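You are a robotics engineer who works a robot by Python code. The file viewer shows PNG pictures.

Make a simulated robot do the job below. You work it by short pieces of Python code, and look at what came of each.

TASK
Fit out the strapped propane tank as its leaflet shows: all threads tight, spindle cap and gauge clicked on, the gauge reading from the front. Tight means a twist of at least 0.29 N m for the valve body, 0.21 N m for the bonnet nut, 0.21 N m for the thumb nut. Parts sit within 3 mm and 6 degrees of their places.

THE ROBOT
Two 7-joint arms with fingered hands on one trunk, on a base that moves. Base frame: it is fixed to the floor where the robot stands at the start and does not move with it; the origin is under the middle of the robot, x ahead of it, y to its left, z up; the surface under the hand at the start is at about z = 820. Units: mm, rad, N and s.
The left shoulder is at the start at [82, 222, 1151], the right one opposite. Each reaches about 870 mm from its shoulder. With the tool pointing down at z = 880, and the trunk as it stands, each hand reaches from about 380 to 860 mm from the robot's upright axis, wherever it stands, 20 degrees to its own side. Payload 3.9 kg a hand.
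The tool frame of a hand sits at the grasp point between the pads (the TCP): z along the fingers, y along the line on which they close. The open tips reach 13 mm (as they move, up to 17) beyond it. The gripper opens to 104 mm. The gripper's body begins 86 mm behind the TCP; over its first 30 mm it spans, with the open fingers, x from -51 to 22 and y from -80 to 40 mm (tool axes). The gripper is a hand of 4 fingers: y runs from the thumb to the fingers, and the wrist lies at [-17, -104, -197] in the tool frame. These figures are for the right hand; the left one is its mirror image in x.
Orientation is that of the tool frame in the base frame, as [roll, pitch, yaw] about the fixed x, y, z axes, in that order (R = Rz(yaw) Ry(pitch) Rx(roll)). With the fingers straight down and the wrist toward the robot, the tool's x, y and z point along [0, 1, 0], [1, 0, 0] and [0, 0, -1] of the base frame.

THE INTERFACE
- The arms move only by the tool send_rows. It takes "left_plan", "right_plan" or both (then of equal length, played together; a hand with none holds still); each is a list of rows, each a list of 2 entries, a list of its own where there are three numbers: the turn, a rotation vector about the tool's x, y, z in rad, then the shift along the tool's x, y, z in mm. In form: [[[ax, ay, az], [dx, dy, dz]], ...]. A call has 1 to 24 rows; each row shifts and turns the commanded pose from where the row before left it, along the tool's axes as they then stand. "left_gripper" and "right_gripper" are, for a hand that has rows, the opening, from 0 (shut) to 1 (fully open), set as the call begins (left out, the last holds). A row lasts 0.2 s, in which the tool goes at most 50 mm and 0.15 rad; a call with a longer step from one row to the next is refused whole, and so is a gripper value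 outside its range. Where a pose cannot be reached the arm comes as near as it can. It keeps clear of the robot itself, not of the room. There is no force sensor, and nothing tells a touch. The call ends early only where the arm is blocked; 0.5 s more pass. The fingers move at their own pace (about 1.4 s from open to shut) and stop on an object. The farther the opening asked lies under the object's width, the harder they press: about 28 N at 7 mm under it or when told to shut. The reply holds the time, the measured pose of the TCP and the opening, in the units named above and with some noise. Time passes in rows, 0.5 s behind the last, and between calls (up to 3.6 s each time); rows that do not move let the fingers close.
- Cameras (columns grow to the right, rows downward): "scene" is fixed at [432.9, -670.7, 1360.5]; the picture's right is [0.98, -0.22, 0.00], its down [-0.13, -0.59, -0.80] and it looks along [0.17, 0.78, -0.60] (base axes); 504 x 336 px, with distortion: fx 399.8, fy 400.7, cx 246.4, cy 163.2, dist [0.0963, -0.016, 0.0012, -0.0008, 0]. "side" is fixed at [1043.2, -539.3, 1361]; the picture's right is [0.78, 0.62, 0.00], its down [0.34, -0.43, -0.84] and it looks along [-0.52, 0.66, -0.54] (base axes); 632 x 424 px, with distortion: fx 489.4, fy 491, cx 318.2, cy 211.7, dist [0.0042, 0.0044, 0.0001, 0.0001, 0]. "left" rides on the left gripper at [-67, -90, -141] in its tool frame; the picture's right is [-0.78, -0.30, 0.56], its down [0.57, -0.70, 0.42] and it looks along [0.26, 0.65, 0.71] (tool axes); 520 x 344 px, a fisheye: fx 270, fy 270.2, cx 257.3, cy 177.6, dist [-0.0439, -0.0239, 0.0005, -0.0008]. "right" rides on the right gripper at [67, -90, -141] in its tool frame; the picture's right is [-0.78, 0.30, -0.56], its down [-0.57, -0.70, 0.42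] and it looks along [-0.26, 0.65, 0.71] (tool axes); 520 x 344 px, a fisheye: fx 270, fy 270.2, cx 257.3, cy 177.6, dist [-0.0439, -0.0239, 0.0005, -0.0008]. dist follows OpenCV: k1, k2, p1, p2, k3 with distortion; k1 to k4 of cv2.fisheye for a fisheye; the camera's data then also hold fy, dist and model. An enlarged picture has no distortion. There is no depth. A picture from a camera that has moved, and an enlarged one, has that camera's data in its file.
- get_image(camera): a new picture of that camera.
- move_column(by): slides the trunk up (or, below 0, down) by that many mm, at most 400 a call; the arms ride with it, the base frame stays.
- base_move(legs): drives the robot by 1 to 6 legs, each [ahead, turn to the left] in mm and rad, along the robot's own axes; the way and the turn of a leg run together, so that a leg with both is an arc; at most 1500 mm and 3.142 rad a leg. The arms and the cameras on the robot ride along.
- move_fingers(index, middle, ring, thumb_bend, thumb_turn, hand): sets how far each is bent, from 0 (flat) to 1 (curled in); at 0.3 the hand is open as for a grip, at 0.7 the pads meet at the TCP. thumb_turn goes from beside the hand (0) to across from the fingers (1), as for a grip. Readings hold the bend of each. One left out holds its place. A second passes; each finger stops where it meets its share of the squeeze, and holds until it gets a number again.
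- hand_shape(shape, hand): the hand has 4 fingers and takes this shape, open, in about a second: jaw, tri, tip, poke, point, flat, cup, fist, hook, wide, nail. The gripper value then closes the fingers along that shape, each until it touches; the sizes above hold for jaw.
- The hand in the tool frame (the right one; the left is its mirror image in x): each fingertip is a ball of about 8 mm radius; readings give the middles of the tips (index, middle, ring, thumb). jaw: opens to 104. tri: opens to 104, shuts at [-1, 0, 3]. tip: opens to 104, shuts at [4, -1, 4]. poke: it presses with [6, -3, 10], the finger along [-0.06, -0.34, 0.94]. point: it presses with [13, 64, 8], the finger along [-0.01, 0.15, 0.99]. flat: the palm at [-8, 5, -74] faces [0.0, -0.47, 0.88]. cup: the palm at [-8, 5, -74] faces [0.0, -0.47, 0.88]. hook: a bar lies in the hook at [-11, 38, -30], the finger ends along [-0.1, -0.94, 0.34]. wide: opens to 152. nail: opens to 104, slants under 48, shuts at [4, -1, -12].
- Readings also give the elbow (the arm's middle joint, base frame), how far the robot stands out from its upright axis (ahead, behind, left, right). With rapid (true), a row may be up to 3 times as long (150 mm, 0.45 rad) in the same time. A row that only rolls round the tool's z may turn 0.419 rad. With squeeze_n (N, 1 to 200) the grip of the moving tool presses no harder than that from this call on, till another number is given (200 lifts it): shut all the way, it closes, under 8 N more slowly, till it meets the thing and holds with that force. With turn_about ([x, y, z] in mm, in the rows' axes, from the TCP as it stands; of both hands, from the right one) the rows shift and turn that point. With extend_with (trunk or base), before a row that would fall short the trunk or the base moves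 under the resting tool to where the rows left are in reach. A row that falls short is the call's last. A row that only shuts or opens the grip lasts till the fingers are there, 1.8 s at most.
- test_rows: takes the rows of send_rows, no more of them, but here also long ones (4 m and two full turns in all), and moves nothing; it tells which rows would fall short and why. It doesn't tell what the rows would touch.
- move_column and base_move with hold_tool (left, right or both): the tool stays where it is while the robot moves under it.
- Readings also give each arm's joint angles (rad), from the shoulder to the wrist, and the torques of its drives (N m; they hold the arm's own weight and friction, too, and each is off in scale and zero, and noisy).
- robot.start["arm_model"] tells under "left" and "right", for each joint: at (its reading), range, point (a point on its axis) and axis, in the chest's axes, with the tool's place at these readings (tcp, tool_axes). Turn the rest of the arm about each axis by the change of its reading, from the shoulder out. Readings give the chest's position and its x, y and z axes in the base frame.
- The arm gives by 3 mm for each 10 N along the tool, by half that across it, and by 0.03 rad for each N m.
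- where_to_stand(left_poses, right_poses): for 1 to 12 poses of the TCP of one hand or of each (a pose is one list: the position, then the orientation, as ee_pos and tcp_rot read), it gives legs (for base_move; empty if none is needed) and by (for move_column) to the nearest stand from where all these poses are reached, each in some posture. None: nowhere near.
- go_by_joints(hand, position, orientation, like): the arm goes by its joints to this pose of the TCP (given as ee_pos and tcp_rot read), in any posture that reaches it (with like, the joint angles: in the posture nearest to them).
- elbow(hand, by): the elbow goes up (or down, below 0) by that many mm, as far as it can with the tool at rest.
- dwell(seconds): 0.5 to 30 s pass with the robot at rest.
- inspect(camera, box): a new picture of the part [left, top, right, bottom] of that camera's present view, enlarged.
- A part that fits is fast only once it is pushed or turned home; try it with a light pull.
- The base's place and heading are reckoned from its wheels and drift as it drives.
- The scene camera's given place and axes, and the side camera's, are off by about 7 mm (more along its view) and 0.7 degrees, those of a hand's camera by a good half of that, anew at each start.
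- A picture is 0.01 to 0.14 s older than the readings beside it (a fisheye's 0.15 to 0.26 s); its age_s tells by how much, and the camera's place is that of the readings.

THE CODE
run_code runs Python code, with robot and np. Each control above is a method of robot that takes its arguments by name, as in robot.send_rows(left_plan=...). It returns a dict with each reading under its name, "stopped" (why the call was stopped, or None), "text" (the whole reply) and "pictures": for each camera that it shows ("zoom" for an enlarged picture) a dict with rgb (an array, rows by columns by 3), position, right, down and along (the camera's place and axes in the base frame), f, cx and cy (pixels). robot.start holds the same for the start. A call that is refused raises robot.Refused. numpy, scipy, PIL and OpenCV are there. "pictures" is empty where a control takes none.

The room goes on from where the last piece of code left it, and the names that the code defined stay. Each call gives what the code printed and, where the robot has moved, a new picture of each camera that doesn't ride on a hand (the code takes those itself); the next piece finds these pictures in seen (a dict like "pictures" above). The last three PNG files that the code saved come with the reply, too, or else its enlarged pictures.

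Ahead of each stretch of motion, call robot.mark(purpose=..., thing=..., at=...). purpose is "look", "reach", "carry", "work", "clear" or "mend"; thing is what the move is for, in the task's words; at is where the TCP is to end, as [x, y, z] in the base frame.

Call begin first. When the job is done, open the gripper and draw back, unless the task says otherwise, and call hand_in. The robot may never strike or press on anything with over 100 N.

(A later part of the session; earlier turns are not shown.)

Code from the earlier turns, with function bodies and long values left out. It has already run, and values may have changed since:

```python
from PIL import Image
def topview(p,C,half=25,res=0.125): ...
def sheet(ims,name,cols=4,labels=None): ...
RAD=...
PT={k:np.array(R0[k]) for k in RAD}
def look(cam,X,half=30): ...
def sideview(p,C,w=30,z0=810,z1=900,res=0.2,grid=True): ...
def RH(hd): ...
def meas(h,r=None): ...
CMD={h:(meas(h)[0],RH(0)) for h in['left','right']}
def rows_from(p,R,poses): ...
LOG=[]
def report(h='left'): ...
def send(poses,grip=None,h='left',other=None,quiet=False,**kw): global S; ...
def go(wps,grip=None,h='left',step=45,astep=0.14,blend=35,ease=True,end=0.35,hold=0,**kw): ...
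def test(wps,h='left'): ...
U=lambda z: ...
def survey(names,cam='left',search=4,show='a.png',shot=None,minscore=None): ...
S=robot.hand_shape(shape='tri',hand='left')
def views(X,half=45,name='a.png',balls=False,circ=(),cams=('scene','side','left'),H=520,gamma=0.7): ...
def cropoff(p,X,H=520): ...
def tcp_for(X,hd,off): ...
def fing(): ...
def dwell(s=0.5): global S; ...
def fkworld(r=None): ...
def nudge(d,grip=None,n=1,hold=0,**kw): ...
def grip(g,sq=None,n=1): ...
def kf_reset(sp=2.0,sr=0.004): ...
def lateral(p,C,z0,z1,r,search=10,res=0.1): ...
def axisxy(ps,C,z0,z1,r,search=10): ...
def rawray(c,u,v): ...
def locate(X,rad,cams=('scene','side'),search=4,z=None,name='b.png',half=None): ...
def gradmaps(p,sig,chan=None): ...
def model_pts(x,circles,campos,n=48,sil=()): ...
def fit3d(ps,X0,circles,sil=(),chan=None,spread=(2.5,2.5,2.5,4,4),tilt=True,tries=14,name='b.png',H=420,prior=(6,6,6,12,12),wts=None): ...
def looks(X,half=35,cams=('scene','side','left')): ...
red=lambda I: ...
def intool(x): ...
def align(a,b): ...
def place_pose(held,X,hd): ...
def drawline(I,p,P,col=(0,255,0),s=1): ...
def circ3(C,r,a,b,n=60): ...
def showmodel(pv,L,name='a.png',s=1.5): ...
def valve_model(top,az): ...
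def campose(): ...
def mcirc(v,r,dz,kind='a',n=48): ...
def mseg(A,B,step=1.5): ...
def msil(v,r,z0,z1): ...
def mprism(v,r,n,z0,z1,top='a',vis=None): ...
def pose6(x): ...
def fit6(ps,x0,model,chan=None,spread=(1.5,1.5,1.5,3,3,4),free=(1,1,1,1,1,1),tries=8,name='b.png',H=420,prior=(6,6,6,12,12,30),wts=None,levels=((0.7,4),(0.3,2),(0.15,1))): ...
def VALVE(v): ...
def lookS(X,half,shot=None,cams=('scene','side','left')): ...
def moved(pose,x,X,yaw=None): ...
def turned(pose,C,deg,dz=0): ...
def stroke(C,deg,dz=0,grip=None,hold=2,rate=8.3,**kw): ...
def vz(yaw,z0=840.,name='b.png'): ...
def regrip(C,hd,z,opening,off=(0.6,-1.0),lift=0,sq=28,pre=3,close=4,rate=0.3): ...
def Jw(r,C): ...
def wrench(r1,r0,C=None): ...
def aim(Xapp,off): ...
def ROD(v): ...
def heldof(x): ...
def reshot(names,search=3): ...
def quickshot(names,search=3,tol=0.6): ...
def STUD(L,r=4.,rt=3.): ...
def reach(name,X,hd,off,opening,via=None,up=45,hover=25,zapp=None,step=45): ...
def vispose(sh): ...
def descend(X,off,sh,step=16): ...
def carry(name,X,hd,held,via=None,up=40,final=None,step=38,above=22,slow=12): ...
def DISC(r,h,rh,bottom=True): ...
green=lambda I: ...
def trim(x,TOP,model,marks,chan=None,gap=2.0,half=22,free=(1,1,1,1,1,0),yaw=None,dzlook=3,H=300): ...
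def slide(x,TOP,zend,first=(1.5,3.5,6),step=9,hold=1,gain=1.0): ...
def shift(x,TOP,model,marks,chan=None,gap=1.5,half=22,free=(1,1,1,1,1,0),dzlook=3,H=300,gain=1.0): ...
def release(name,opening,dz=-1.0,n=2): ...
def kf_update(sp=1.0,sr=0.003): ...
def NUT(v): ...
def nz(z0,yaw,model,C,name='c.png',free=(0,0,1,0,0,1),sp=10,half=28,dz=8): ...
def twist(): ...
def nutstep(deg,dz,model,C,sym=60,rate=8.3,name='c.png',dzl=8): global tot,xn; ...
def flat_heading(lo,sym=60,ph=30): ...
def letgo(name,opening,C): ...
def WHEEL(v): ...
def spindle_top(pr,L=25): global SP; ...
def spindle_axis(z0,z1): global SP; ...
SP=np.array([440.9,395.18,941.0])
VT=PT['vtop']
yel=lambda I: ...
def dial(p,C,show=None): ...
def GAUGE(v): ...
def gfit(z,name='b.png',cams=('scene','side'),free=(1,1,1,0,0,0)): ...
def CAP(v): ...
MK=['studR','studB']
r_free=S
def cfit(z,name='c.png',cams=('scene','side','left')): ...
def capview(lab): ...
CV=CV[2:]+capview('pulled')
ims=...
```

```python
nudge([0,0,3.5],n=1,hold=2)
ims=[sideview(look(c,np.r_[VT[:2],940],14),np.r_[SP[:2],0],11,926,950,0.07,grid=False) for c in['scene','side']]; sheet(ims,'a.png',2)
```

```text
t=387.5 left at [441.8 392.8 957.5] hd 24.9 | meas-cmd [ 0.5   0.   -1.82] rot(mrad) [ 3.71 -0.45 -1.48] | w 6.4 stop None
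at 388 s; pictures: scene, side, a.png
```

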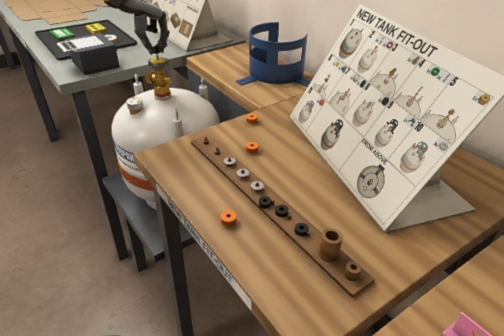

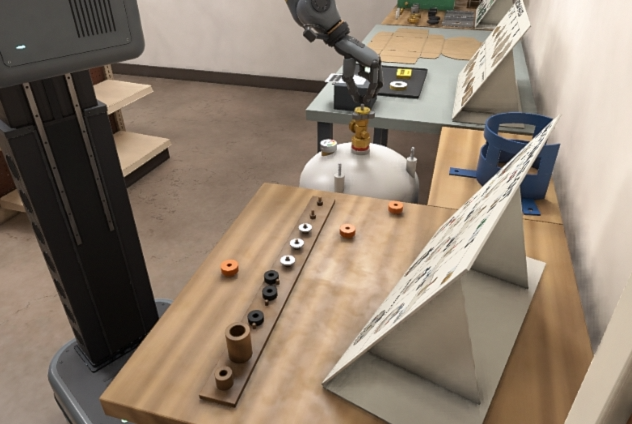

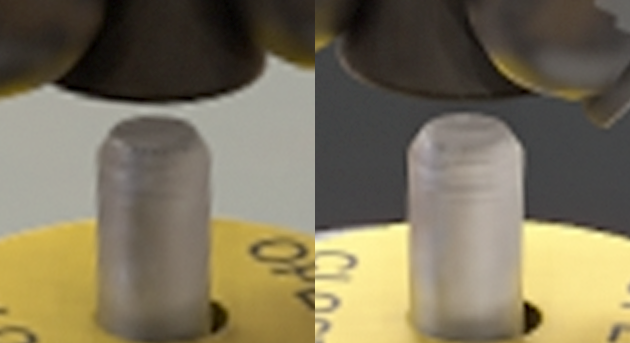

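```python
robot.mark(purpose='mend',thing='spindle cap',at=list(CMD['left'][0]-U(14)))
spindle_axis(931,937)
sh=quickshot(MK); pr=lookS(SP+U(10),24,sh); x=fit6(pr,np.r_[SP+U(5),0,0,0],CAP,free=(1,1,1,1,1,0),spread=(1,1,1,3,3,0),tries=14,H=300); print(x[:3]-SP)
assert np.hypot(*(x[:2]-SP[:2]))<2.0
slide(x,SP,930,first=(1,2.5,4.5,7),step=4,hold=1)
p0,Rc=CMD['left']; Pn=tcp_for(np.r_[VT[:2],929+12.3],25,[1.3,-0.5,3.4]); Pn[2]=p0[2]+3.0
send([(p0,Rc),(Pn,RH(25))],0.24,quiet=True); r_free=S
grip(0.0,20,n=1)
CV=capview('regripped'); sheet(CV,'a.png',4)
```

```text
axis [440.41 394.49] z 934.0 res [-0. -0.] r [np.float64(4.0), np.float64(4.0)]
  spindle top [ 0.12 -0.18 38.99]
shot 43 {'studR': [0.2, -0.7], 'studB': [0.9, -0.6]}
  used ['studR', 'studB'] [-0.24  0.22  0.53 -1.95 -0.77 -1.05] [0.03 0.03]
fit [439.36 394.63 946.24] tilt deg [0.2  2.71] yaw 0.0 score 1.091
[-1.06  0.16  5.24]
t=389.3 left at [443.2 392.4 942. ] hd 24.9 | meas-cmd [ 0.84 -0.23 -1.08] rot(mrad) [ 1.89 -1.29 -1.48] | w 6.4 stop None
bend [0.69, 0.69, 1.0, 0.66, 1.0] tips [[-8.2, 8.9, 4.0], [10.4, 8.7, 4.1], [30.3, -3.9, -65.0], [0.1, -12.3, 2.0]] w 6.4 tq [2.33, 7.51, 7.02, -1.78, 0.04, -0.55, 0.0]
t=392.1 left at [442.1 392.4 944.7] hd 25.0 | meas-cmd [ 0.79 -1.27 -1.38] rot(mrad) [ 4.12 -6.46  0.87] | w 7.2 stop None
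bend [0.68, 0.69, 0.96, 0.66, 1.0] tips [[-8.5, 10.0, 4.7], [11.5, 10.7, 3.4], [29.9, -6.9, -55.5], [0.6, -15.0, 2.5]] w 7.2 tq [3.57, 9.07, 6.22, -2.03, -0.12, -0.38, 0.09]
at 392 s; pictures: scene, side, b.png, a.png
```

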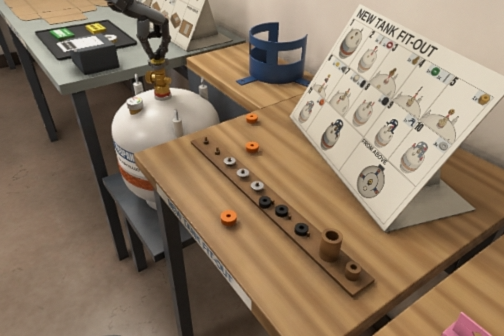

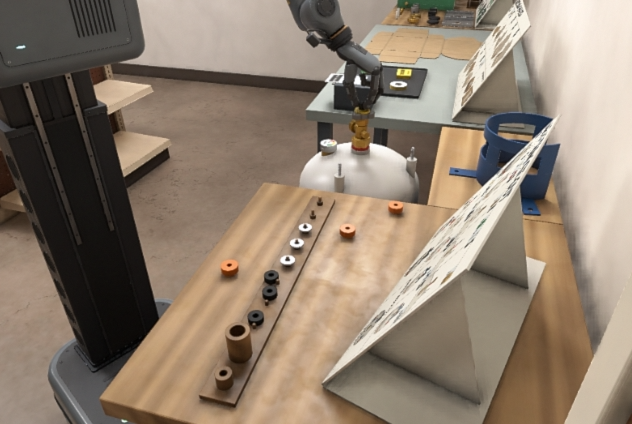

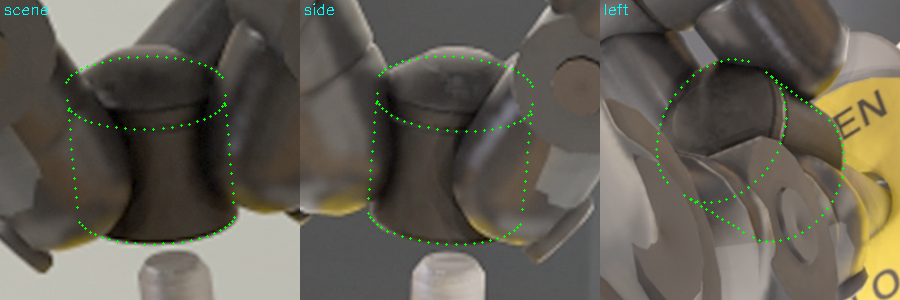

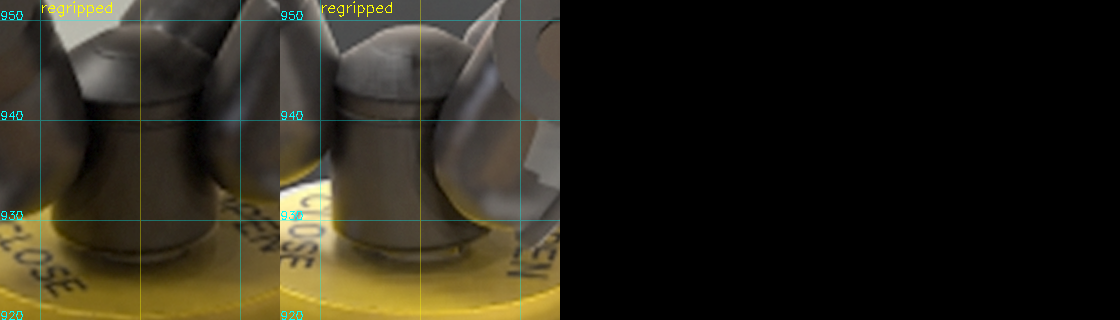

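```python
robot.mark(purpose='work',thing='spindle cap',at=list(CMD['left'][0]-U(2)))
r_free=S
nudge([0,0,-14],n=5,hold=2); fing(); wrench(S,r_free)
CV=CV[:2]+capview('pressed'); sheet(CV,'a.png',4)
```

```text
t=393.6 left at [441.5 393.8 941.1] hd 25.0 | meas-cmd [0.19 0.13 9.02] rot(mrad) [  5.33 -11.41   0.87] | w 7.0 stop None
bend [0.7, 0.7, 1.0, 0.66, 1.0] tips [[-8.7, 9.0, 4.2], [10.1, 8.7, 3.6], [30.2, -5.4, -64.0], [0.5, -13.1, 1.8]] w 7.0 tq [-1.45, 4.45, 0.79, -0.43, -0.07, 0.93, -0.24]
hand pushes: F [ -1.76   0.17 -16.96] M [ 0.    0.11 -0.05] +- [0.21 0.24 0.16] resid [-0.11 -0.08  0.21  0.38  0.23 -0.01 -0.02]
at 394 s; pictures: scene, side, a.png
```

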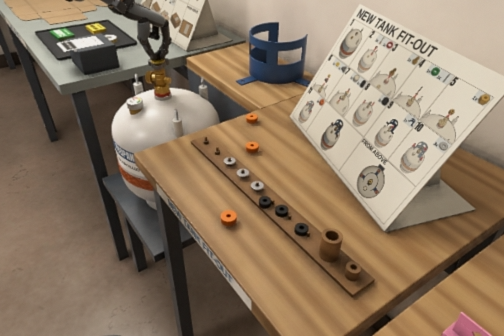

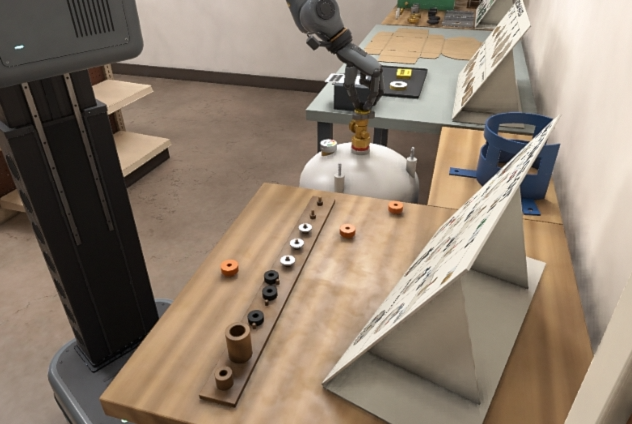

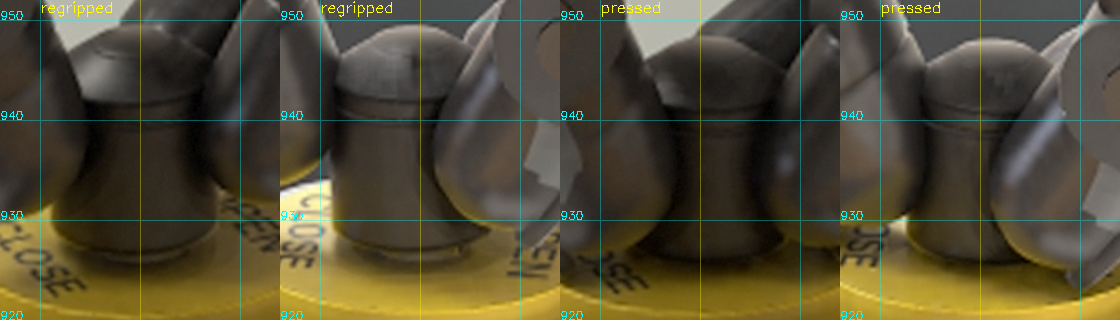

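```python
nudge([0,0,13.5],n=4,hold=2); fing(); wrench(S,r_free)
CV=CV[2:]+capview('pulled'); sheet(CV,'a.png',4)
```

```text
t=394.9 left at [441.4 391.4 943.9] hd 25.0 | meas-cmd [ 0.09 -2.27 -1.68] rot(mrad) [-0.29 -4.1  -0.13] | w 6.4 stop None
bend [0.7, 0.69, 1.0, 0.66, 1.0] tips [[-8.7, 9.0, 4.2], [11.3, 10.7, 4.1], [30.2, -5.4, -64.0], [1.1, -13.5, 2.1]] w 6.4 tq [3.59, 8.79, 6.07, -2.12, -0.19, -0.34, 0.07]
hand pushes: F [ 0.37  0.13 -0.96] M [-0.01 -0.02 -0.04] +- [0.21 0.24 0.16] resid [ 0.08  0.01 -0.06 -0.11 -0.05  0.01  0.  ]
at 395 s; pictures: scene, side, a.png
```

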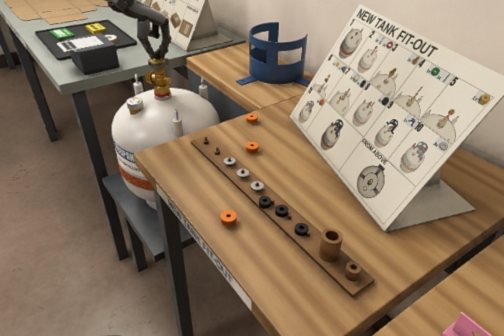

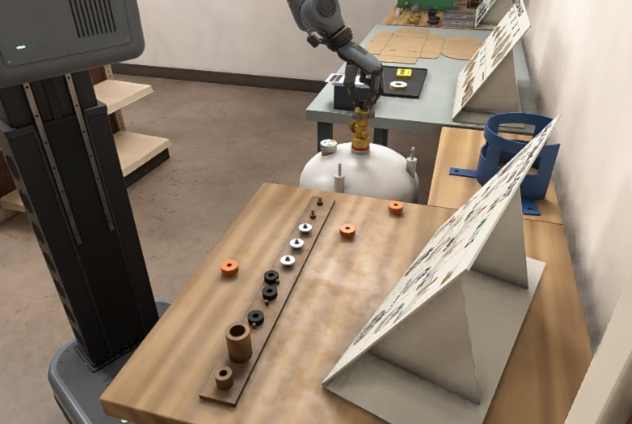

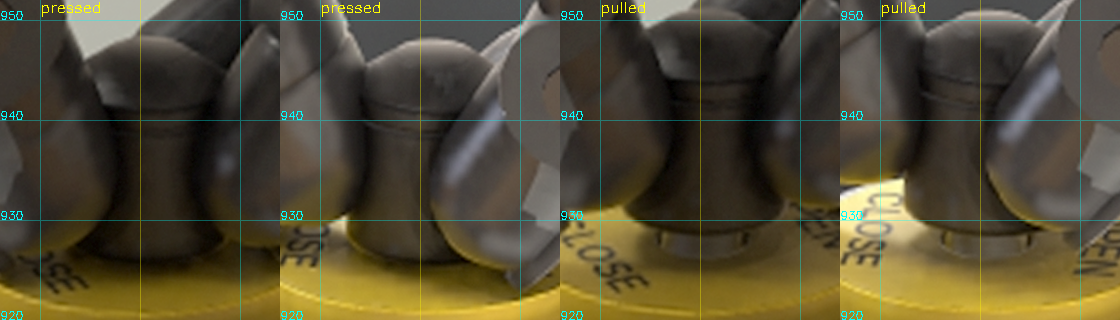

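```python
nudge([0,0,13.5],n=3,hold=2)
ims=[sideview(look(c,np.r_[VT[:2],940],14),np.r_[SP[:2],0],11,926,950,0.07,grid=False) for c in['scene','side']]; sheet(ims,'a.png',2)
```

```text
t=396.0 left at [440.  394.4 958.2] hd 25.0 | meas-cmd [-1.31  0.73 -0.88] rot(mrad) [-0.29 -4.1  -0.13] | w 5.7 stop None
at 396 s; pictures: scene, side, a.png
```

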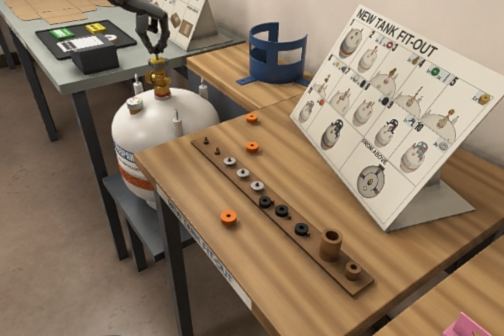

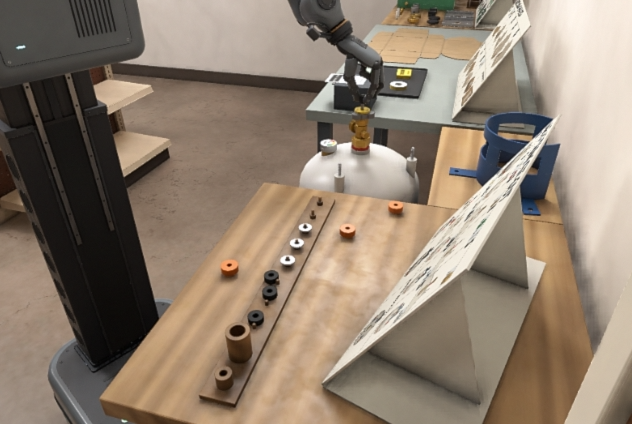

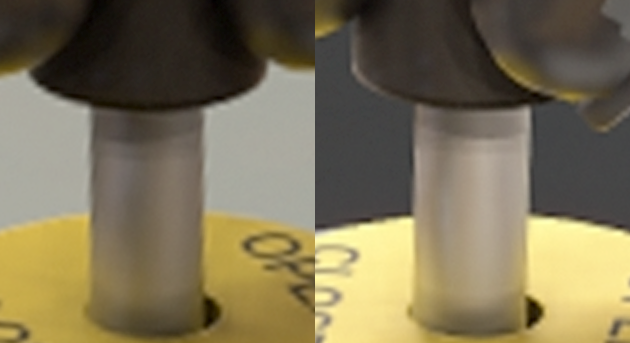

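```python
p0,Rc=CMD['left']
send([(p0+[0.4,0,0]-U(z),Rc) for z in(3,7,11,15,18,19,19)]); wrench(S,r_free)
release('spindle cap',0.42,1.0); kf_update()
CV=CV[:2]+capview('released'); sheet(CV,'a.png',4)
print(S['left_joint angles'],S['left_elbow'])
for k in['g1','g2','g3','studL','studB','studR']: print(k,PT[k])
sv=survey(['g1','g2','g3','tn1','tn2','tn3','w1','w2','w3'],'scene',search=3,show=None,shot=0)
p=look('scene',PT['g2'],75); Image.fromarray(topview(p,np.r_[PT['g2'][:2],836.],75,0.3)).save('b.png')
```

```text
t=397.7 left at [442.3 393.8 940.8] hd 25.0 | meas-cmd [0.59 0.13 0.72] rot(mrad) [ 1.94 -4.16 -0.13] | w 5.6 stop None
hand pushes: F [-0.56  0.18 -5.44] M [ 0.01  0.1  -0.03] +- [0.2  0.24 0.16] resid [-0.78 -0.11  0.54  0.35  0.2  -0.01 -0.01]
[0.784, 2.309, -1.908, 2.152, -0.33, -0.23, 2.37] [121.1, 343.3, 1405.7]
g1 [ 603.68 -103.96  838.22]
g2 [ 627.96 -133.43  838.22]
g3 [ 648.48 -185.46  838.2 ]
studL [371.8  502.79 845.1 ]
studB [558.79 443.41 845.13]
studR [467.79 269.56 845.11]
shot 0 {'g1': [0.1, -0.0], 'g2': [0.0, -0.2], 'g3': [0.0, -0.0], 'tn1': [-0.0, -0.0], 'tn2': [0.1, 0.1], 'tn3': [-0.0, -0.1], 'w1': [0.0, -0.1], 'w2': [-0.0, -0.1], 'w3': [0.0, 0.0]}
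at 399 s; pictures: scene, side, a.png, b.png
```

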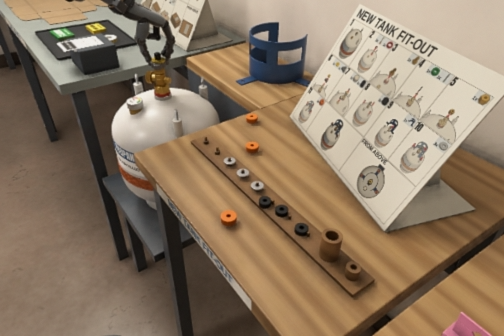

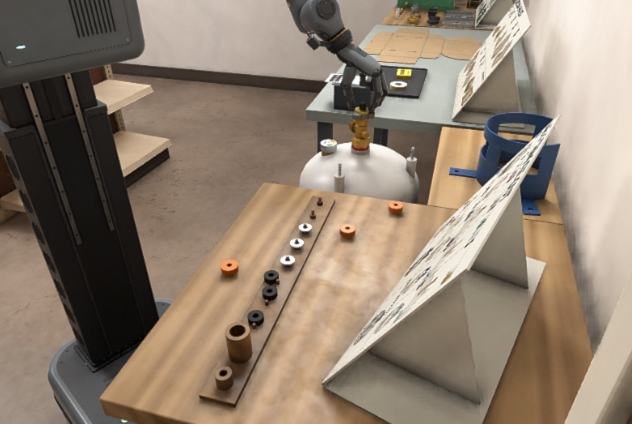

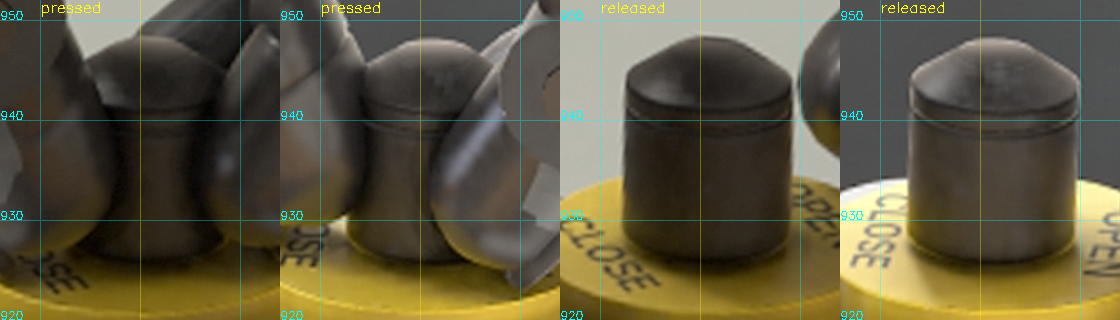

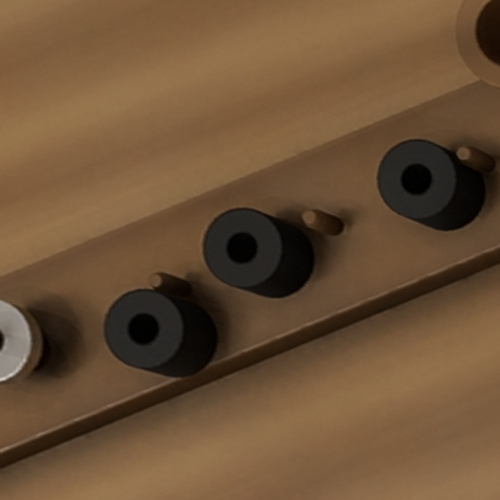

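```python
for k in 'LBR': PT['post'+k]=PT['stud'+k]-U(31); RAD['post'+k]=[11.8]
for c in['scene','side']:
    s_=survey(['postL','postB','postR'],c,search=1.5,show=c+'.png',shot=0)
X=PT['g3']
reach('grommet',X-U(2.5),35,[1.0,-0.5,3.7],0.36,via=[([600,130,975],30,170)],up=40,hover=24)
sv=survey(['g3','g2','g1'],search=3,show='c.png')
```

```text
shot 0 {'postL': [-0.2, 1.5], 'postB': [0.1, 1.2], 'postR': [-0.1, 0.9]}
shot 0 {'postL': [0.4, -0.4], 'postB': [-0.6, 1.2], 'postR': [-0.8, 1.1]}
t=403.1 left at [ 648.5 -185.6  862.4] hd 35.2 | meas-cmd [-0.96  0.39 -1.  ] rot(mrad) [ 2.73 -7.36  3.35] | w 37.5 stop None
bend [0.56, 0.56, 0.95, 0.56, 1.0] tips [[-9.2, 26.1, 3.2], [10.8, 26.7, 3.7], [29.4, -7.5, -54.0], [0.0, -28.4, 2.7]] w 37.5 tq [17.03, 1.06, 8.36, 3.31, -1.62, -0.11, -0.08]
[ 647.4  -185.72  862.59] [0.949, 0.298, -1.311, 1.391, 0.408, -1.672, 2.023]
shot 44 {'g3': [-1.1, -1.6], 'g2': [-3.2, -2.3], 'g1': [-1.2, -1.9]}
at 403 s; pictures: scene, side, scene.png, side.png, c.png
```

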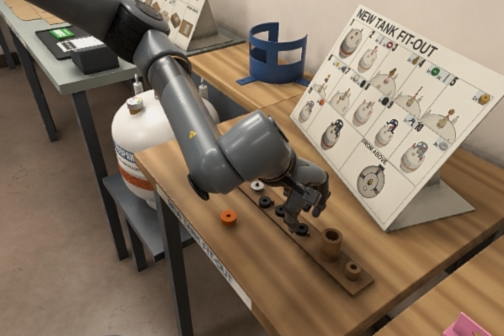

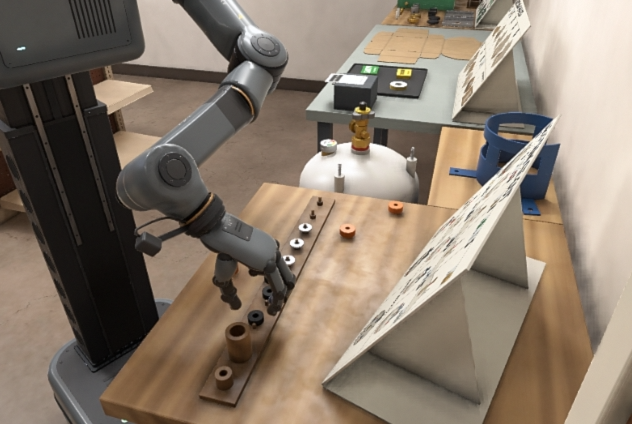

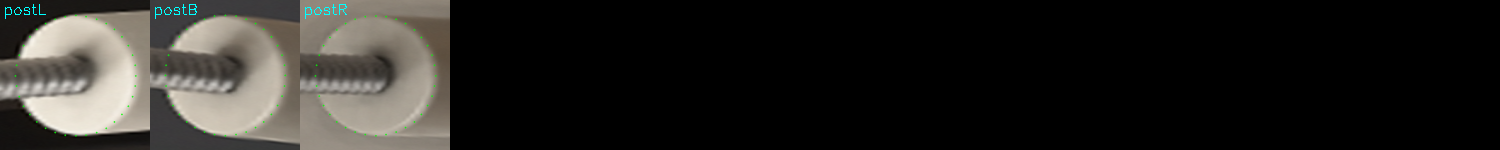

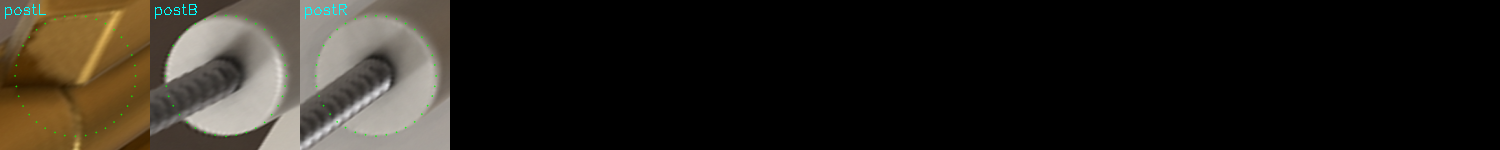

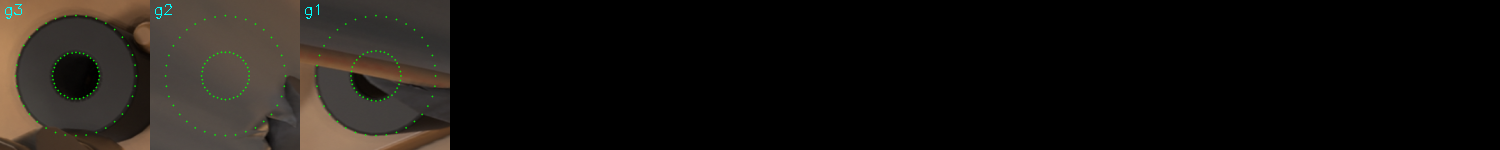

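```python
for k in 'LBR': PT['post'+k]=PT['stud'+k]-U(30.4)
sh=quickshot(['g3','g1'])
descend(X-U(3.0),[1.0,-0.5,3.7],sh); grip(0.0,7,n=1)
GR=DISC(12,12,4.8); F5=(1,1,1,1,1,0)
ST=PT['studL']; hG=(np.array([1.3,-0.5,12.7]),np.array([0,0,-1.]))
carry('grommet',ST+U(7),35,hG,via=[([590,120,960],35,150),([440,400,1000],35,70)],up=50,final=ST-U(17),above=70)
sh=quickshot(['postL','studB','studL'],search=3)
pr=lookS(ST+U(8),26,sh,('scene','left')); x=fit6(pr,np.r_[ST+U(7),0,0,0],GR,free=F5,spread=(2,2,2,4,4,0),tries=16,H=400); print(x[:3]-ST,heldof(x))
```

```text
shot 45 {'g3': [-1.1, -1.6], 'g1': [-1.3, -1.8]}
  used ['g3', 'g1'] [-0.95 -0.54  1.11  2.06 -0.26  1.22] [0.05 0.06]
vis [ 648.47 -184.24  862.73] d [  0.99  -1.75 -23.83]
t=405.3 left at [ 652.6 -186.   841.6] hd 35.3 | meas-cmd [2.39 1.55 2.55] rot(mrad) [  1.35 -12.51   5.35] | w 17.6 stop None
bend [0.63, 0.66, 0.95, 0.6, 1.0] tips [[-7.8, 15.8, 4.1], [10.7, 13.3, 3.8], [29.4, -7.5, -54.0], [0.7, -23.3, 2.8]] w 17.6 tq [13.78, -1.67, 6.48, 3.01, -0.39, 0.04, -0.13]
t=412.3 left at [373.4 502.6 883.5] hd 35.2 | meas-cmd [ 0.44  0.59 18.7 ] rot(mrad) [3.37 0.42 3.34] | w 11.9 stop None
bend [0.69, 0.68, 1.0, 0.61, 1.0] tips [[-8.1, 8.7, 4.7], [11.3, 10.0, 4.1], [30.0, -4.8, -62.3], [0.1, -21.0, 3.2]] w 11.9 tq [0.4, 1.72, 7.87, -2.38, 0.36, -0.47, 0.01]
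[1.461, 2.372, -2.581, 1.719, -0.944, -0.03, 2.857]
shot 46 {'postL': [-1.1, -1.6], 'studB': [-2.4, -1.6], 'studL': [-1.2, -1.7]}
  used ['postL', 'studB', 'studL'] [-0.98 -1.04  0.31  0.53 -1.32 -1.24] [0.02 0.02 0.03]
fit [369.89 506.81 851.77] tilt deg [-22.9    1.71] yaw 0.0 score 0.546
[-1.91  4.02  6.67] (array([ 5.32,  1.4 , 30.77]), array([ 0.3 ,  0.25, -0.92]))
at 412 s; pictures: scene, side, b.png
```

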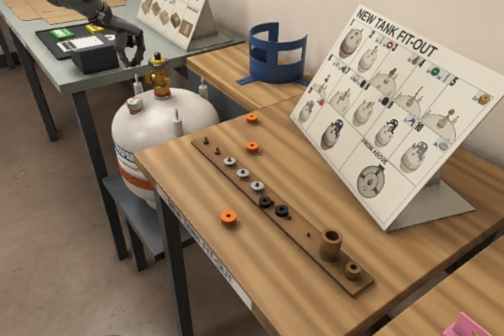

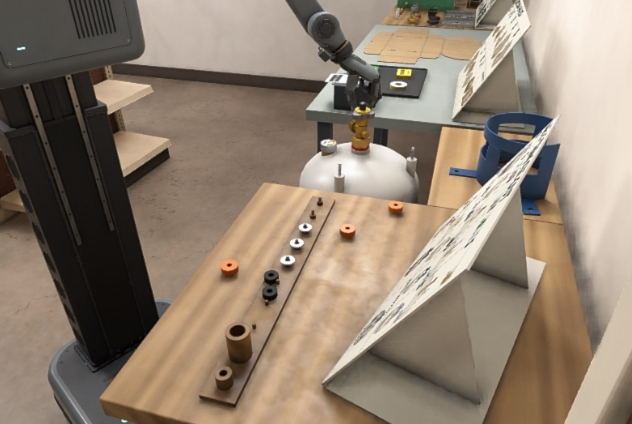

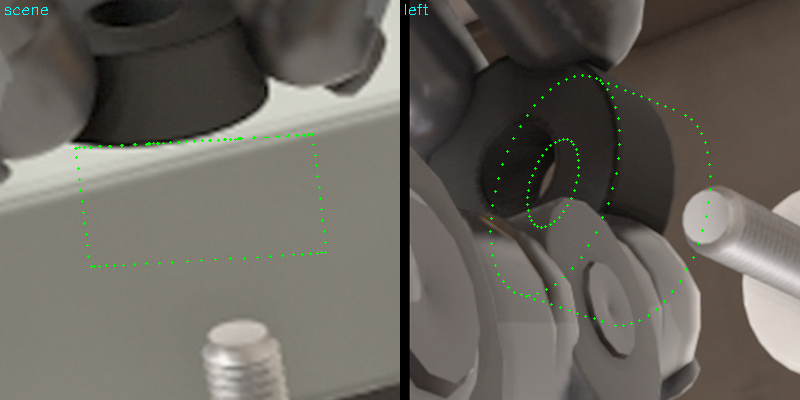

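```python
print(S['text'][:900])
for c,r in LOG[-3:]: print(r['time'],c[0],r['left_ee_pos'],r['text'][:160].split('\n')[0])
p,R=meas('left'); X0=p+R@[1.3,-3,13]
pr=lookS(X0+U(5),26,sh,('scene','left')); x=fit6(pr,np.r_[X0,0,0,0],GR,free=F5,spread=(2,2,2,6,6,0),tries=20,H=400); print(heldof(x))
```

```text
time: 412.3
left_ee_pos: [373.4, 502.6, 883.5]
left_tcp_rot: [3.14, -0.003, 2.185]
left_gripper_width: 11.9
left_shape: tri
left_bend: [0.69, 0.68, 1.0, 0.61, 1.0]
left_fingertips: [[-8.1, 8.7, 4.7], [11.3, 10.0, 4.1], [30.0, -4.8, -62.3], [0.1, -21.0, 3.2]]
left_joint angles: [1.461, 2.372, -2.581, 1.719, -0.944, -0.03, 2.857]
left_joint torques: [0.4, 1.72, 7.87, -2.38, 0.36, -0.47, 0.01]
left_elbow: [79.0, 354.6, 1340.2]
left hand out of reach, approached as far as the arm can: row 3 (row 3: joint 3, 7 at its end (1 is at the shoulder); short by 6.0 mm and 0.0 rad)
right_ee_pos: [314.5, -568.3, 1030.1]
right_tcp_rot: [3.14, 0.0, 0.85]
right_gripper_width: 103.6
right_shape: jaw
right_bend: [0.3, 0.3, 0.3, 0.3, 0.98]
right_fingertips: [[11.9, 58.7, 2.4], [-11.0, 60.3, 4.0], [-35.9, 59.9, 0.3], [0.7, -59.6, 1.1]]
right_joint angles: [-0.92, 0.794, 0.935, 2.512, -2.208, 1.344, -2.491]
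ri
405.3 [ 650.21 -187.55  839.05] [652.6, -186.0, 841.6] time: 405.3
410.7 [394.47 469.28 954.59] [394.4, 468.8, 954.7] time: 410.7
412.3 [372.96 502.01 864.8 ] [373.4, 502.6, 883.5] time: 412.3
fit [366.93 500.28 872.22] tilt deg [-1.46  0.62] yaw 0.0 score 0.619
(array([ 1.78, -4.75, 10.29]), array([ 0.02,  0.03, -1.  ]))
at 412 s; pictures: b.png
```

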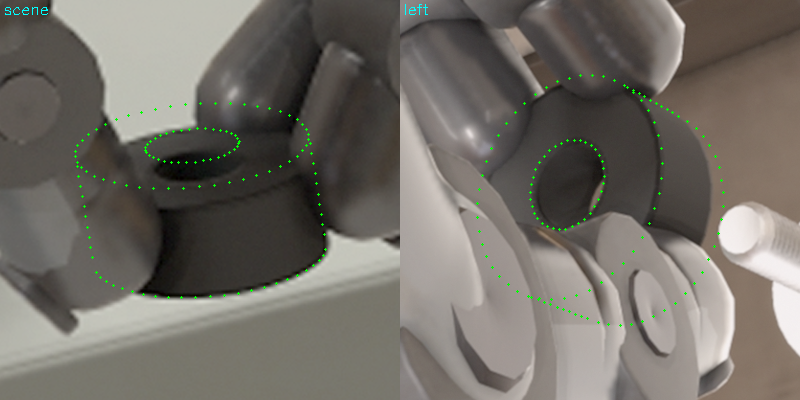

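```python
def send(poses,grip=None,h='left',other=None,quiet=False,**kw):
    global S
    for i in range(0,len(poses),24):
        ch=poses[i:i+24]; a={h+'_plan':rows_from(*CMD[h],ch)}
        if grip is not None and i==0: a[h+'_gripper']=float(grip)
        if other is not None:
            o='right' if h=='left' else 'left'; oc=other[i:i+24]; a[o+'_plan']=rows_from(*CMD[o],oc)
        S=robot.send_rows(**a,**kw); CMD[h]=ch[-1]
        if other is not None: CMD[o]=oc[-1]
        LOG.append((CMD[h],{k:v for k,v in S.items() if k!='pictures'}))
        odd=[l for l in S['text'].split('\n') if 'reach' in l or 'short' in l or 'blocked' in l]
        if S['stopped'] or odd: print('STOPPED',S['stopped'],odd); report(h); raise RuntimeError('stopped')
    if not quiet: report(h)
GR=DISC(12,10,4.8)
x=fit6(pr,np.r_[X0,0,0,0],GR,free=F5,spread=(2,2,2,6,6,0),tries=20,H=300); hG=heldof(x); print(hG)
pv_,Rv=vispose(sh); print(pv_,meas('left')[0]); CMD['left']=((pv_+meas('left')[0])/2,RH(35.1)); kf_reset(3.0,0.003)
for hd in[35,20,5,-10,-30,-50]:
    P,R=place_pose(hG,ST+U(7),hd); print(hd,test([(P+U(12),R),(P,R),(P-U(38),R)]).split('\n')[0][:140])
```

```text
fit [367.82 502.16 871.2 ] tilt deg [-2.75 -1.98] yaw 0.0 score 0.795
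(array([ 2.8 , -2.94, 11.32]), array([ 0.06,  0.  , -1.  ]))
[372.76 502.58 883.41] [373.4 502.6 883.5]
35 left hand would fall short: row 3 (row 3: joint 3, 7 at its end (1 is at the shoulder); short by 21.0 mm and 0.017 rad; another posture of t
20 left hand would fall short: row 1, 2, 3 (row 1: joint 3, 7 at its end (1 is at the shoulder); short by 9.0 mm and 0.262 rad; another posture
5 left hand would fall short: row 1, 2, 3 (row 1: joint 3, 7 at its end (1 is at the shoulder); short by 9.0 mm and 0.524 rad; another posture
-10 left hand would fall short: row 1, 2, 3 (row 1: joint 3, 7 at its end (1 is at the shoulder); short by 10.0 mm and 0.785 rad; another postur
-30 left hand would fall short: row 1, 2, 3 (row 1: joint 3, 7 at its end (1 is at the shoulder); short by 9.0 mm and 1.134 rad; another posture
-50 left hand would fall short: row 1, 2, 3 (row 1: joint 3, 7 at its end (1 is at the shoulder); short by 10.0 mm and 1.484 rad; another postur
at 412 s; pictures: scene, side, b.png
```

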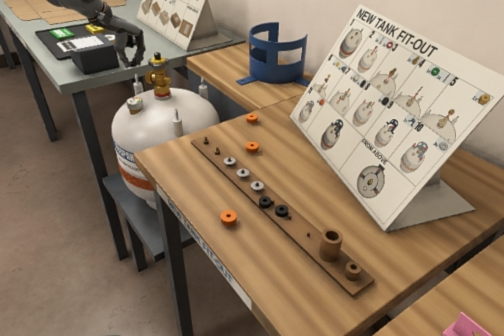

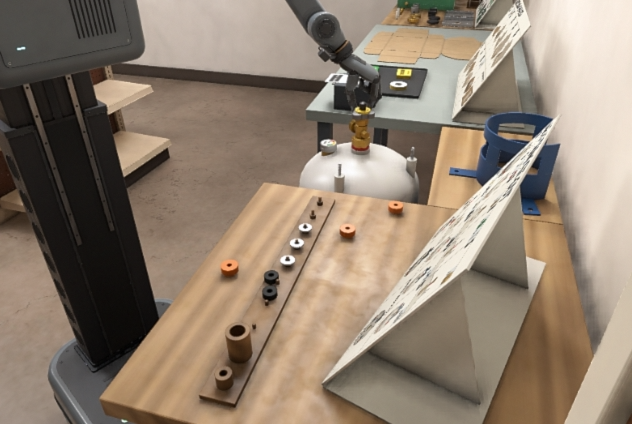

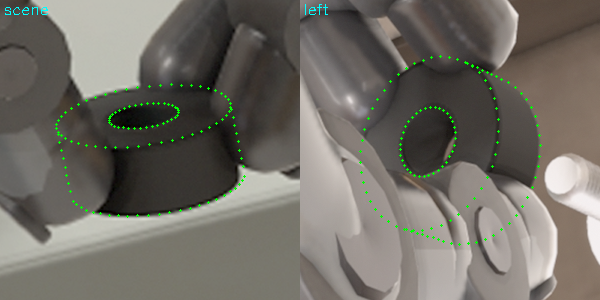

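```python
am=robot.start['arm_model']['left']; print(am)
print(test([((373.1,502.6,862),35)]))
print(test([((373.1,502.6,883.5),50),((373.1,502.6,862),50)]))
print(test([((373.1,502.6,883.5),70),((373.1,502.6,862),70)]))
```

```text
{'at': [0.65206, 1.22086, -0.21642, 2.13803, 1.10252, -1.60727, 0.78086], 'range': [[-1.15192, 2.96706], [-0.40143, 2.56563], [-2.56563, 2.56563], [0.03491, 2.51327], [-2.86234, 2.86234], [-2.00713, 2.00713], [-3.00197, 3.00197]], 'point': [[69.8, 153.5, 0.1], [82.3, 221.8, 4.1], [114.1, 300.1, -15.3], [214.7, 475.1, -48.8], [297.4, 416.9, 1.7], [458.3, 297.6, 133.5], [491.4, 297.6, 89.6]], 'axis': [[0.0001, -0.9553, -0.2955], [0.7947, -0.1793, 0.5798], [-0.3672, -0.9027, 0.2241], [0.3013, -0.3434, -0.8895], [-0.5449, 0.7036, -0.4562], [-0.5623, -0.7102, -0.4237], [-0.6018, 0.0, 0.7986]], 'slides': [False, False, False, False, False, False, False], 'tcp': [562.7, 280.8, -63.1], 'tool_axes': [[0.0002, 1.0, 0.0002], [1.0, -0.0002, 0.0], [0.0, 0.0002, -1.0]]}
left hand would fall short: row 1 (row 1: joint 3, 7 at its end (1 is at the shoulder); short by 18.0 mm and 0.017 rad; another posture of the arm reaches the last pose; with extend_with the robot looks for a place from which the rows are in reach)
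left fingertips at the last pose, as now bent (base frame): [[384.0, 500.0, 858.0], [374.0, 516.0, 858.0], [351.0, 523.0, 925.0], [354.0, 489.0, 859.0]]
every row is in reach
left fingertips at the last pose, as now bent (base frame): [[384.0, 503.0, 858.0], [370.0, 516.0, 858.0], [346.0, 516.0, 925.0], [358.0, 484.0, 859.0]]
every row is in reach
left fingertips at the last pose, as now bent (base frame): [[383.0, 507.0, 858.0], [365.0, 514.0, 858.0], [342.0, 507.0, 925.0], [365.0, 481.0, 859.0]]
at 412 s; pictures: scene, side
```

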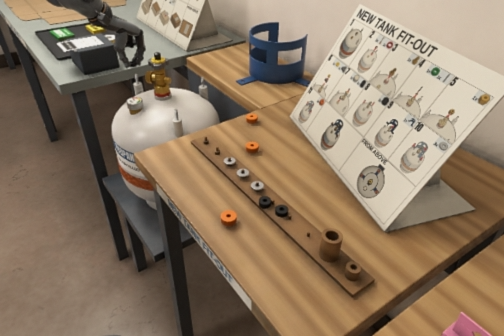

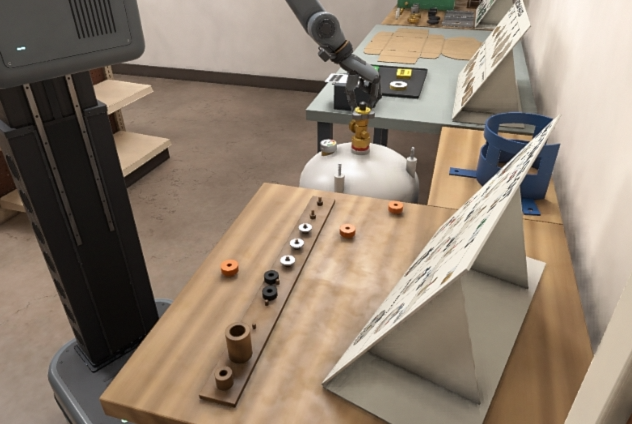

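```python
TOP=np.array(PT['studL']); print(TOP,CMD['left'][0],hG,x)
for hd in (45,50,55,60):
    P,R=place_pose(hG,TOP+U(3),hd)
    w=[(CMD['left'][0]*0.5+P*0.5,R)]+[(P-U(z),R) for z in (0,8,16,24,34)]
    print(hd,P,test(w).split('\n')[0])
```

```text
[371.8  502.79 845.1 ] [373.08 502.59 883.46] (array([ 2.8 , -2.94, 11.32]), array([ 0.06,  0.  , -1.  ])) [367.82 502.16 871.2   -4.8   -3.46   0.  ]
45 [376.35 502.39 859.23] every row is in reach
50 [376.37 502.78 859.23] every row is in reach
55 [376.35 503.18 859.23] every row is in reach
60 [376.3  503.58 859.23] every row is in reach
at 412 s; pictures: scene, side
```

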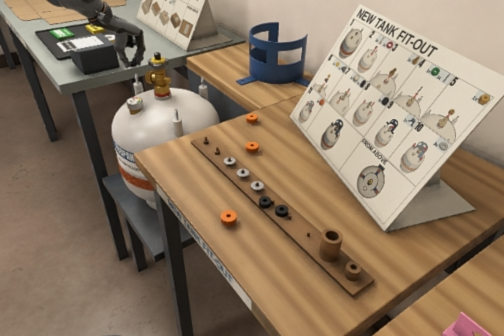

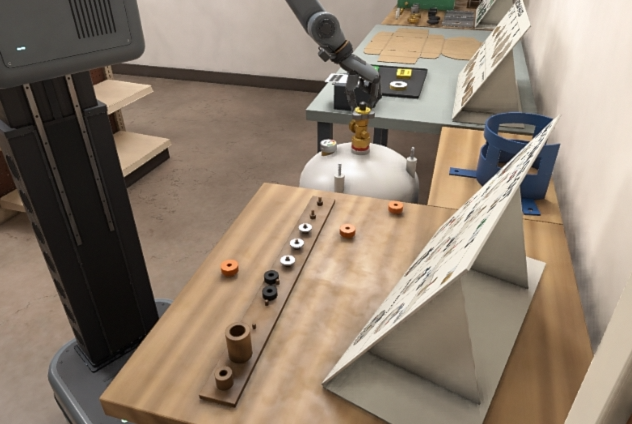

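```python
P,R=place_pose(hG,TOP+U(4),55)
robot.mark(purpose='carry',thing='grommet',at=list(P-U(34)))
go([(P+U(8),R,6),(P,R)],step=12,astep=0.12,hold=2); kf_update(); fing(); print(S['left_joint angles'])
sh=quickshot(['studL','postL','studB','postB']); pr=lookS(TOP+U(6),24,sh)
x=fit6(pr,np.r_[TOP+U(4),0,0,0],GR,free=(1,1,1,1,1,0),spread=(1.5,1.5,1.5,2,2,2),tries=10,H=420); print('off',x[:3]-TOP)
```

```text
t=414.0 left at [375.3 501.5 859.4] hd 54.9 | meas-cmd [-1.05 -1.68 -0.83] rot(mrad) [ 5.63 -1.52 -1.11] | w 12.1 stop None
bend [0.69, 0.68, 1.0, 0.6, 1.0] tips [[-7.0, 9.2, 4.6], [11.3, 10.0, 4.1], [30.0, -4.8, -62.3], [0.3, -21.1, 2.7]] w 12.1 tq [2.56, 12.19, 4.69, -2.32, -0.11, -0.58, -0.02]
[0.738, 2.096, -2.086, 1.929, -0.126, -0.463, 2.635]
shot 47 {'studL': [1.4, -0.9], 'postL': [1.0, -1.4], 'studB': [0.9, -1.7], 'postB': [2.6, 2.0]}
  used ['studL', 'postL', 'studB'] [-1.07  0.83  0.67 -0.02 -1.79 -2.36] [0.29 0.21 0.02]
fit [369.06 502.55 847.21] tilt deg [2.05 4.03] yaw 0.0 score 0.645
off [-2.75 -0.24  2.11]
at 414 s; pictures: scene, side, b.png
```

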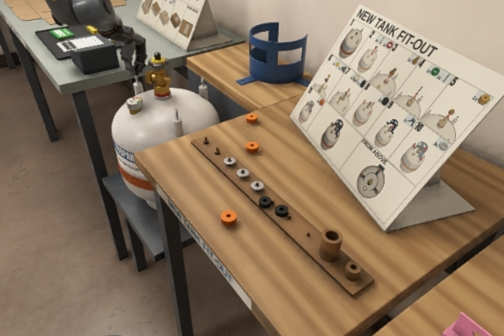

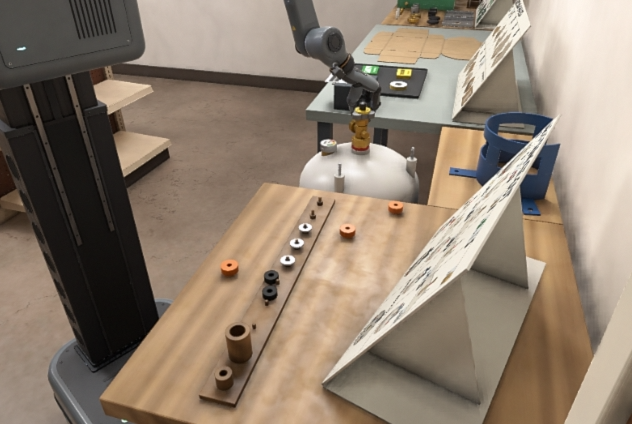

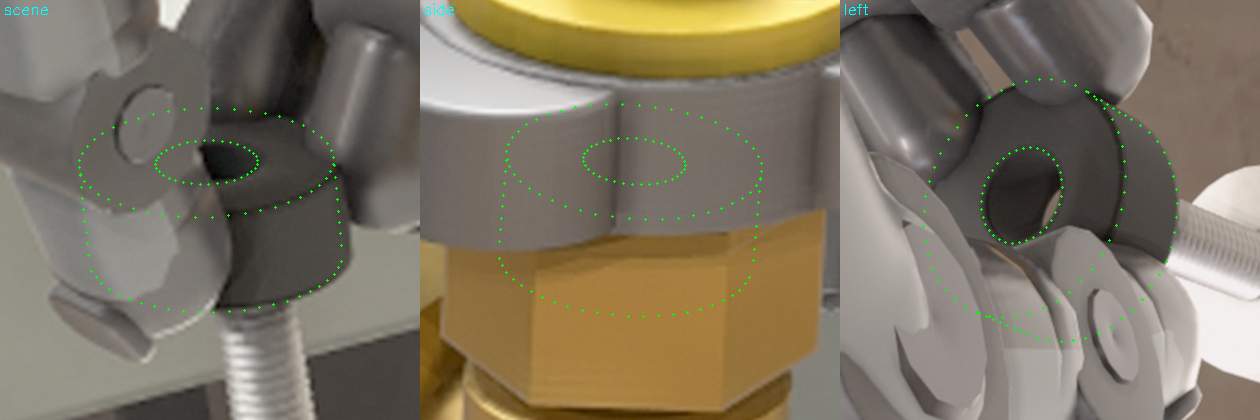

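```python
pr2={k:pr[k] for k in('scene','left')}
x=fit6(pr2,np.r_[TOP+U(3),0,0,0],GR,free=(1,1,1,1,1,0),spread=(1.5,1.5,1.5,2,2,2),tries=12,H=500); print('off',x[:3]-TOP)
```

```text
fit [369.24 502.56 846.87] tilt deg [0.9  2.74] yaw 0.0 score 0.608
off [-2.56 -0.23  1.77]
at 414 s; pictures: b.png
```

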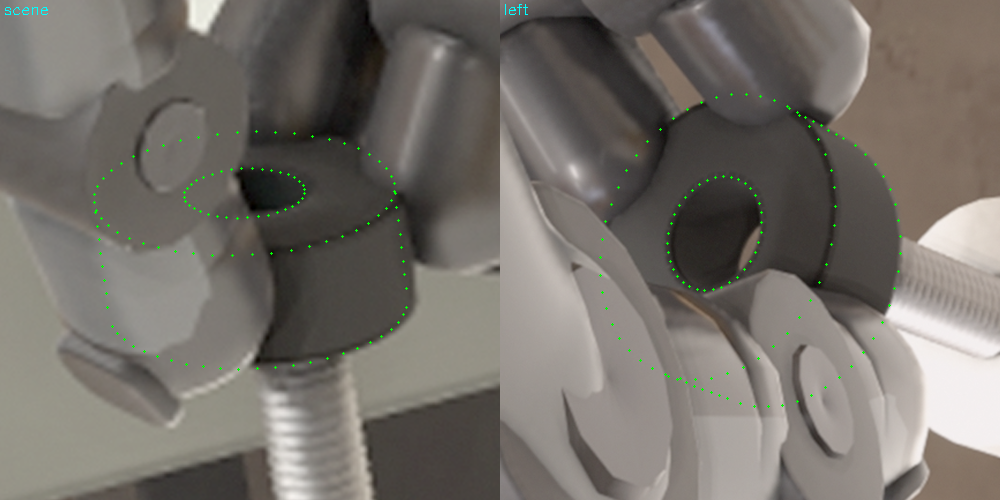

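```python
def shift2(x,TOP,model,marks,cams=('scene','side','left'),chan=None,gap=1.5,half=22,free=(1,1,1,1,1,0),dzlook=5,H=420,extra=(0,0,0)):
    d=(TOP+U(gap)-x[:3])*[1,1,0.6]+np.array(extra); nudge(d,hold=2)
    sh=quickshot(marks); pr=lookS(TOP+U(dzlook),half,sh,cams); x0=x.copy(); x0[:3]+=d
    x=fit6(pr,x0,model,chan=chan,free=free,spread=(1,1,1,2,2,2),tries=8,H=H); print('off',x[:3]-TOP); return x
x=shift2(x,TOP,GR,['studL','postL','studB'],cams=('scene','left'),gap=2.0,extra=(0.3,0,0),H=500)
```

```text
t=414.7 left at [379.7 501.9 861.9] hd 55.1 | meas-cmd [ 1.43 -0.01  2.28] rot(mrad) [1.12 0.4  2.59] | w 12.1 stop None
shot 48 {'studL': [-3.4, -0.4], 'postL': [-1.1, 0.3], 'studB': [-1.1, 0.1]}
  used ['postL', 'studB'] [ 0.48 -0.69  0.1   0.51  0.58 -0.99] [0.02 0.01]
fit [373.21 501.41 849.02] tilt deg [0.39 5.07] yaw 0.0 score 0.621
off [ 1.4  -1.38  3.91]
at 415 s; pictures: scene, side, b.png
```

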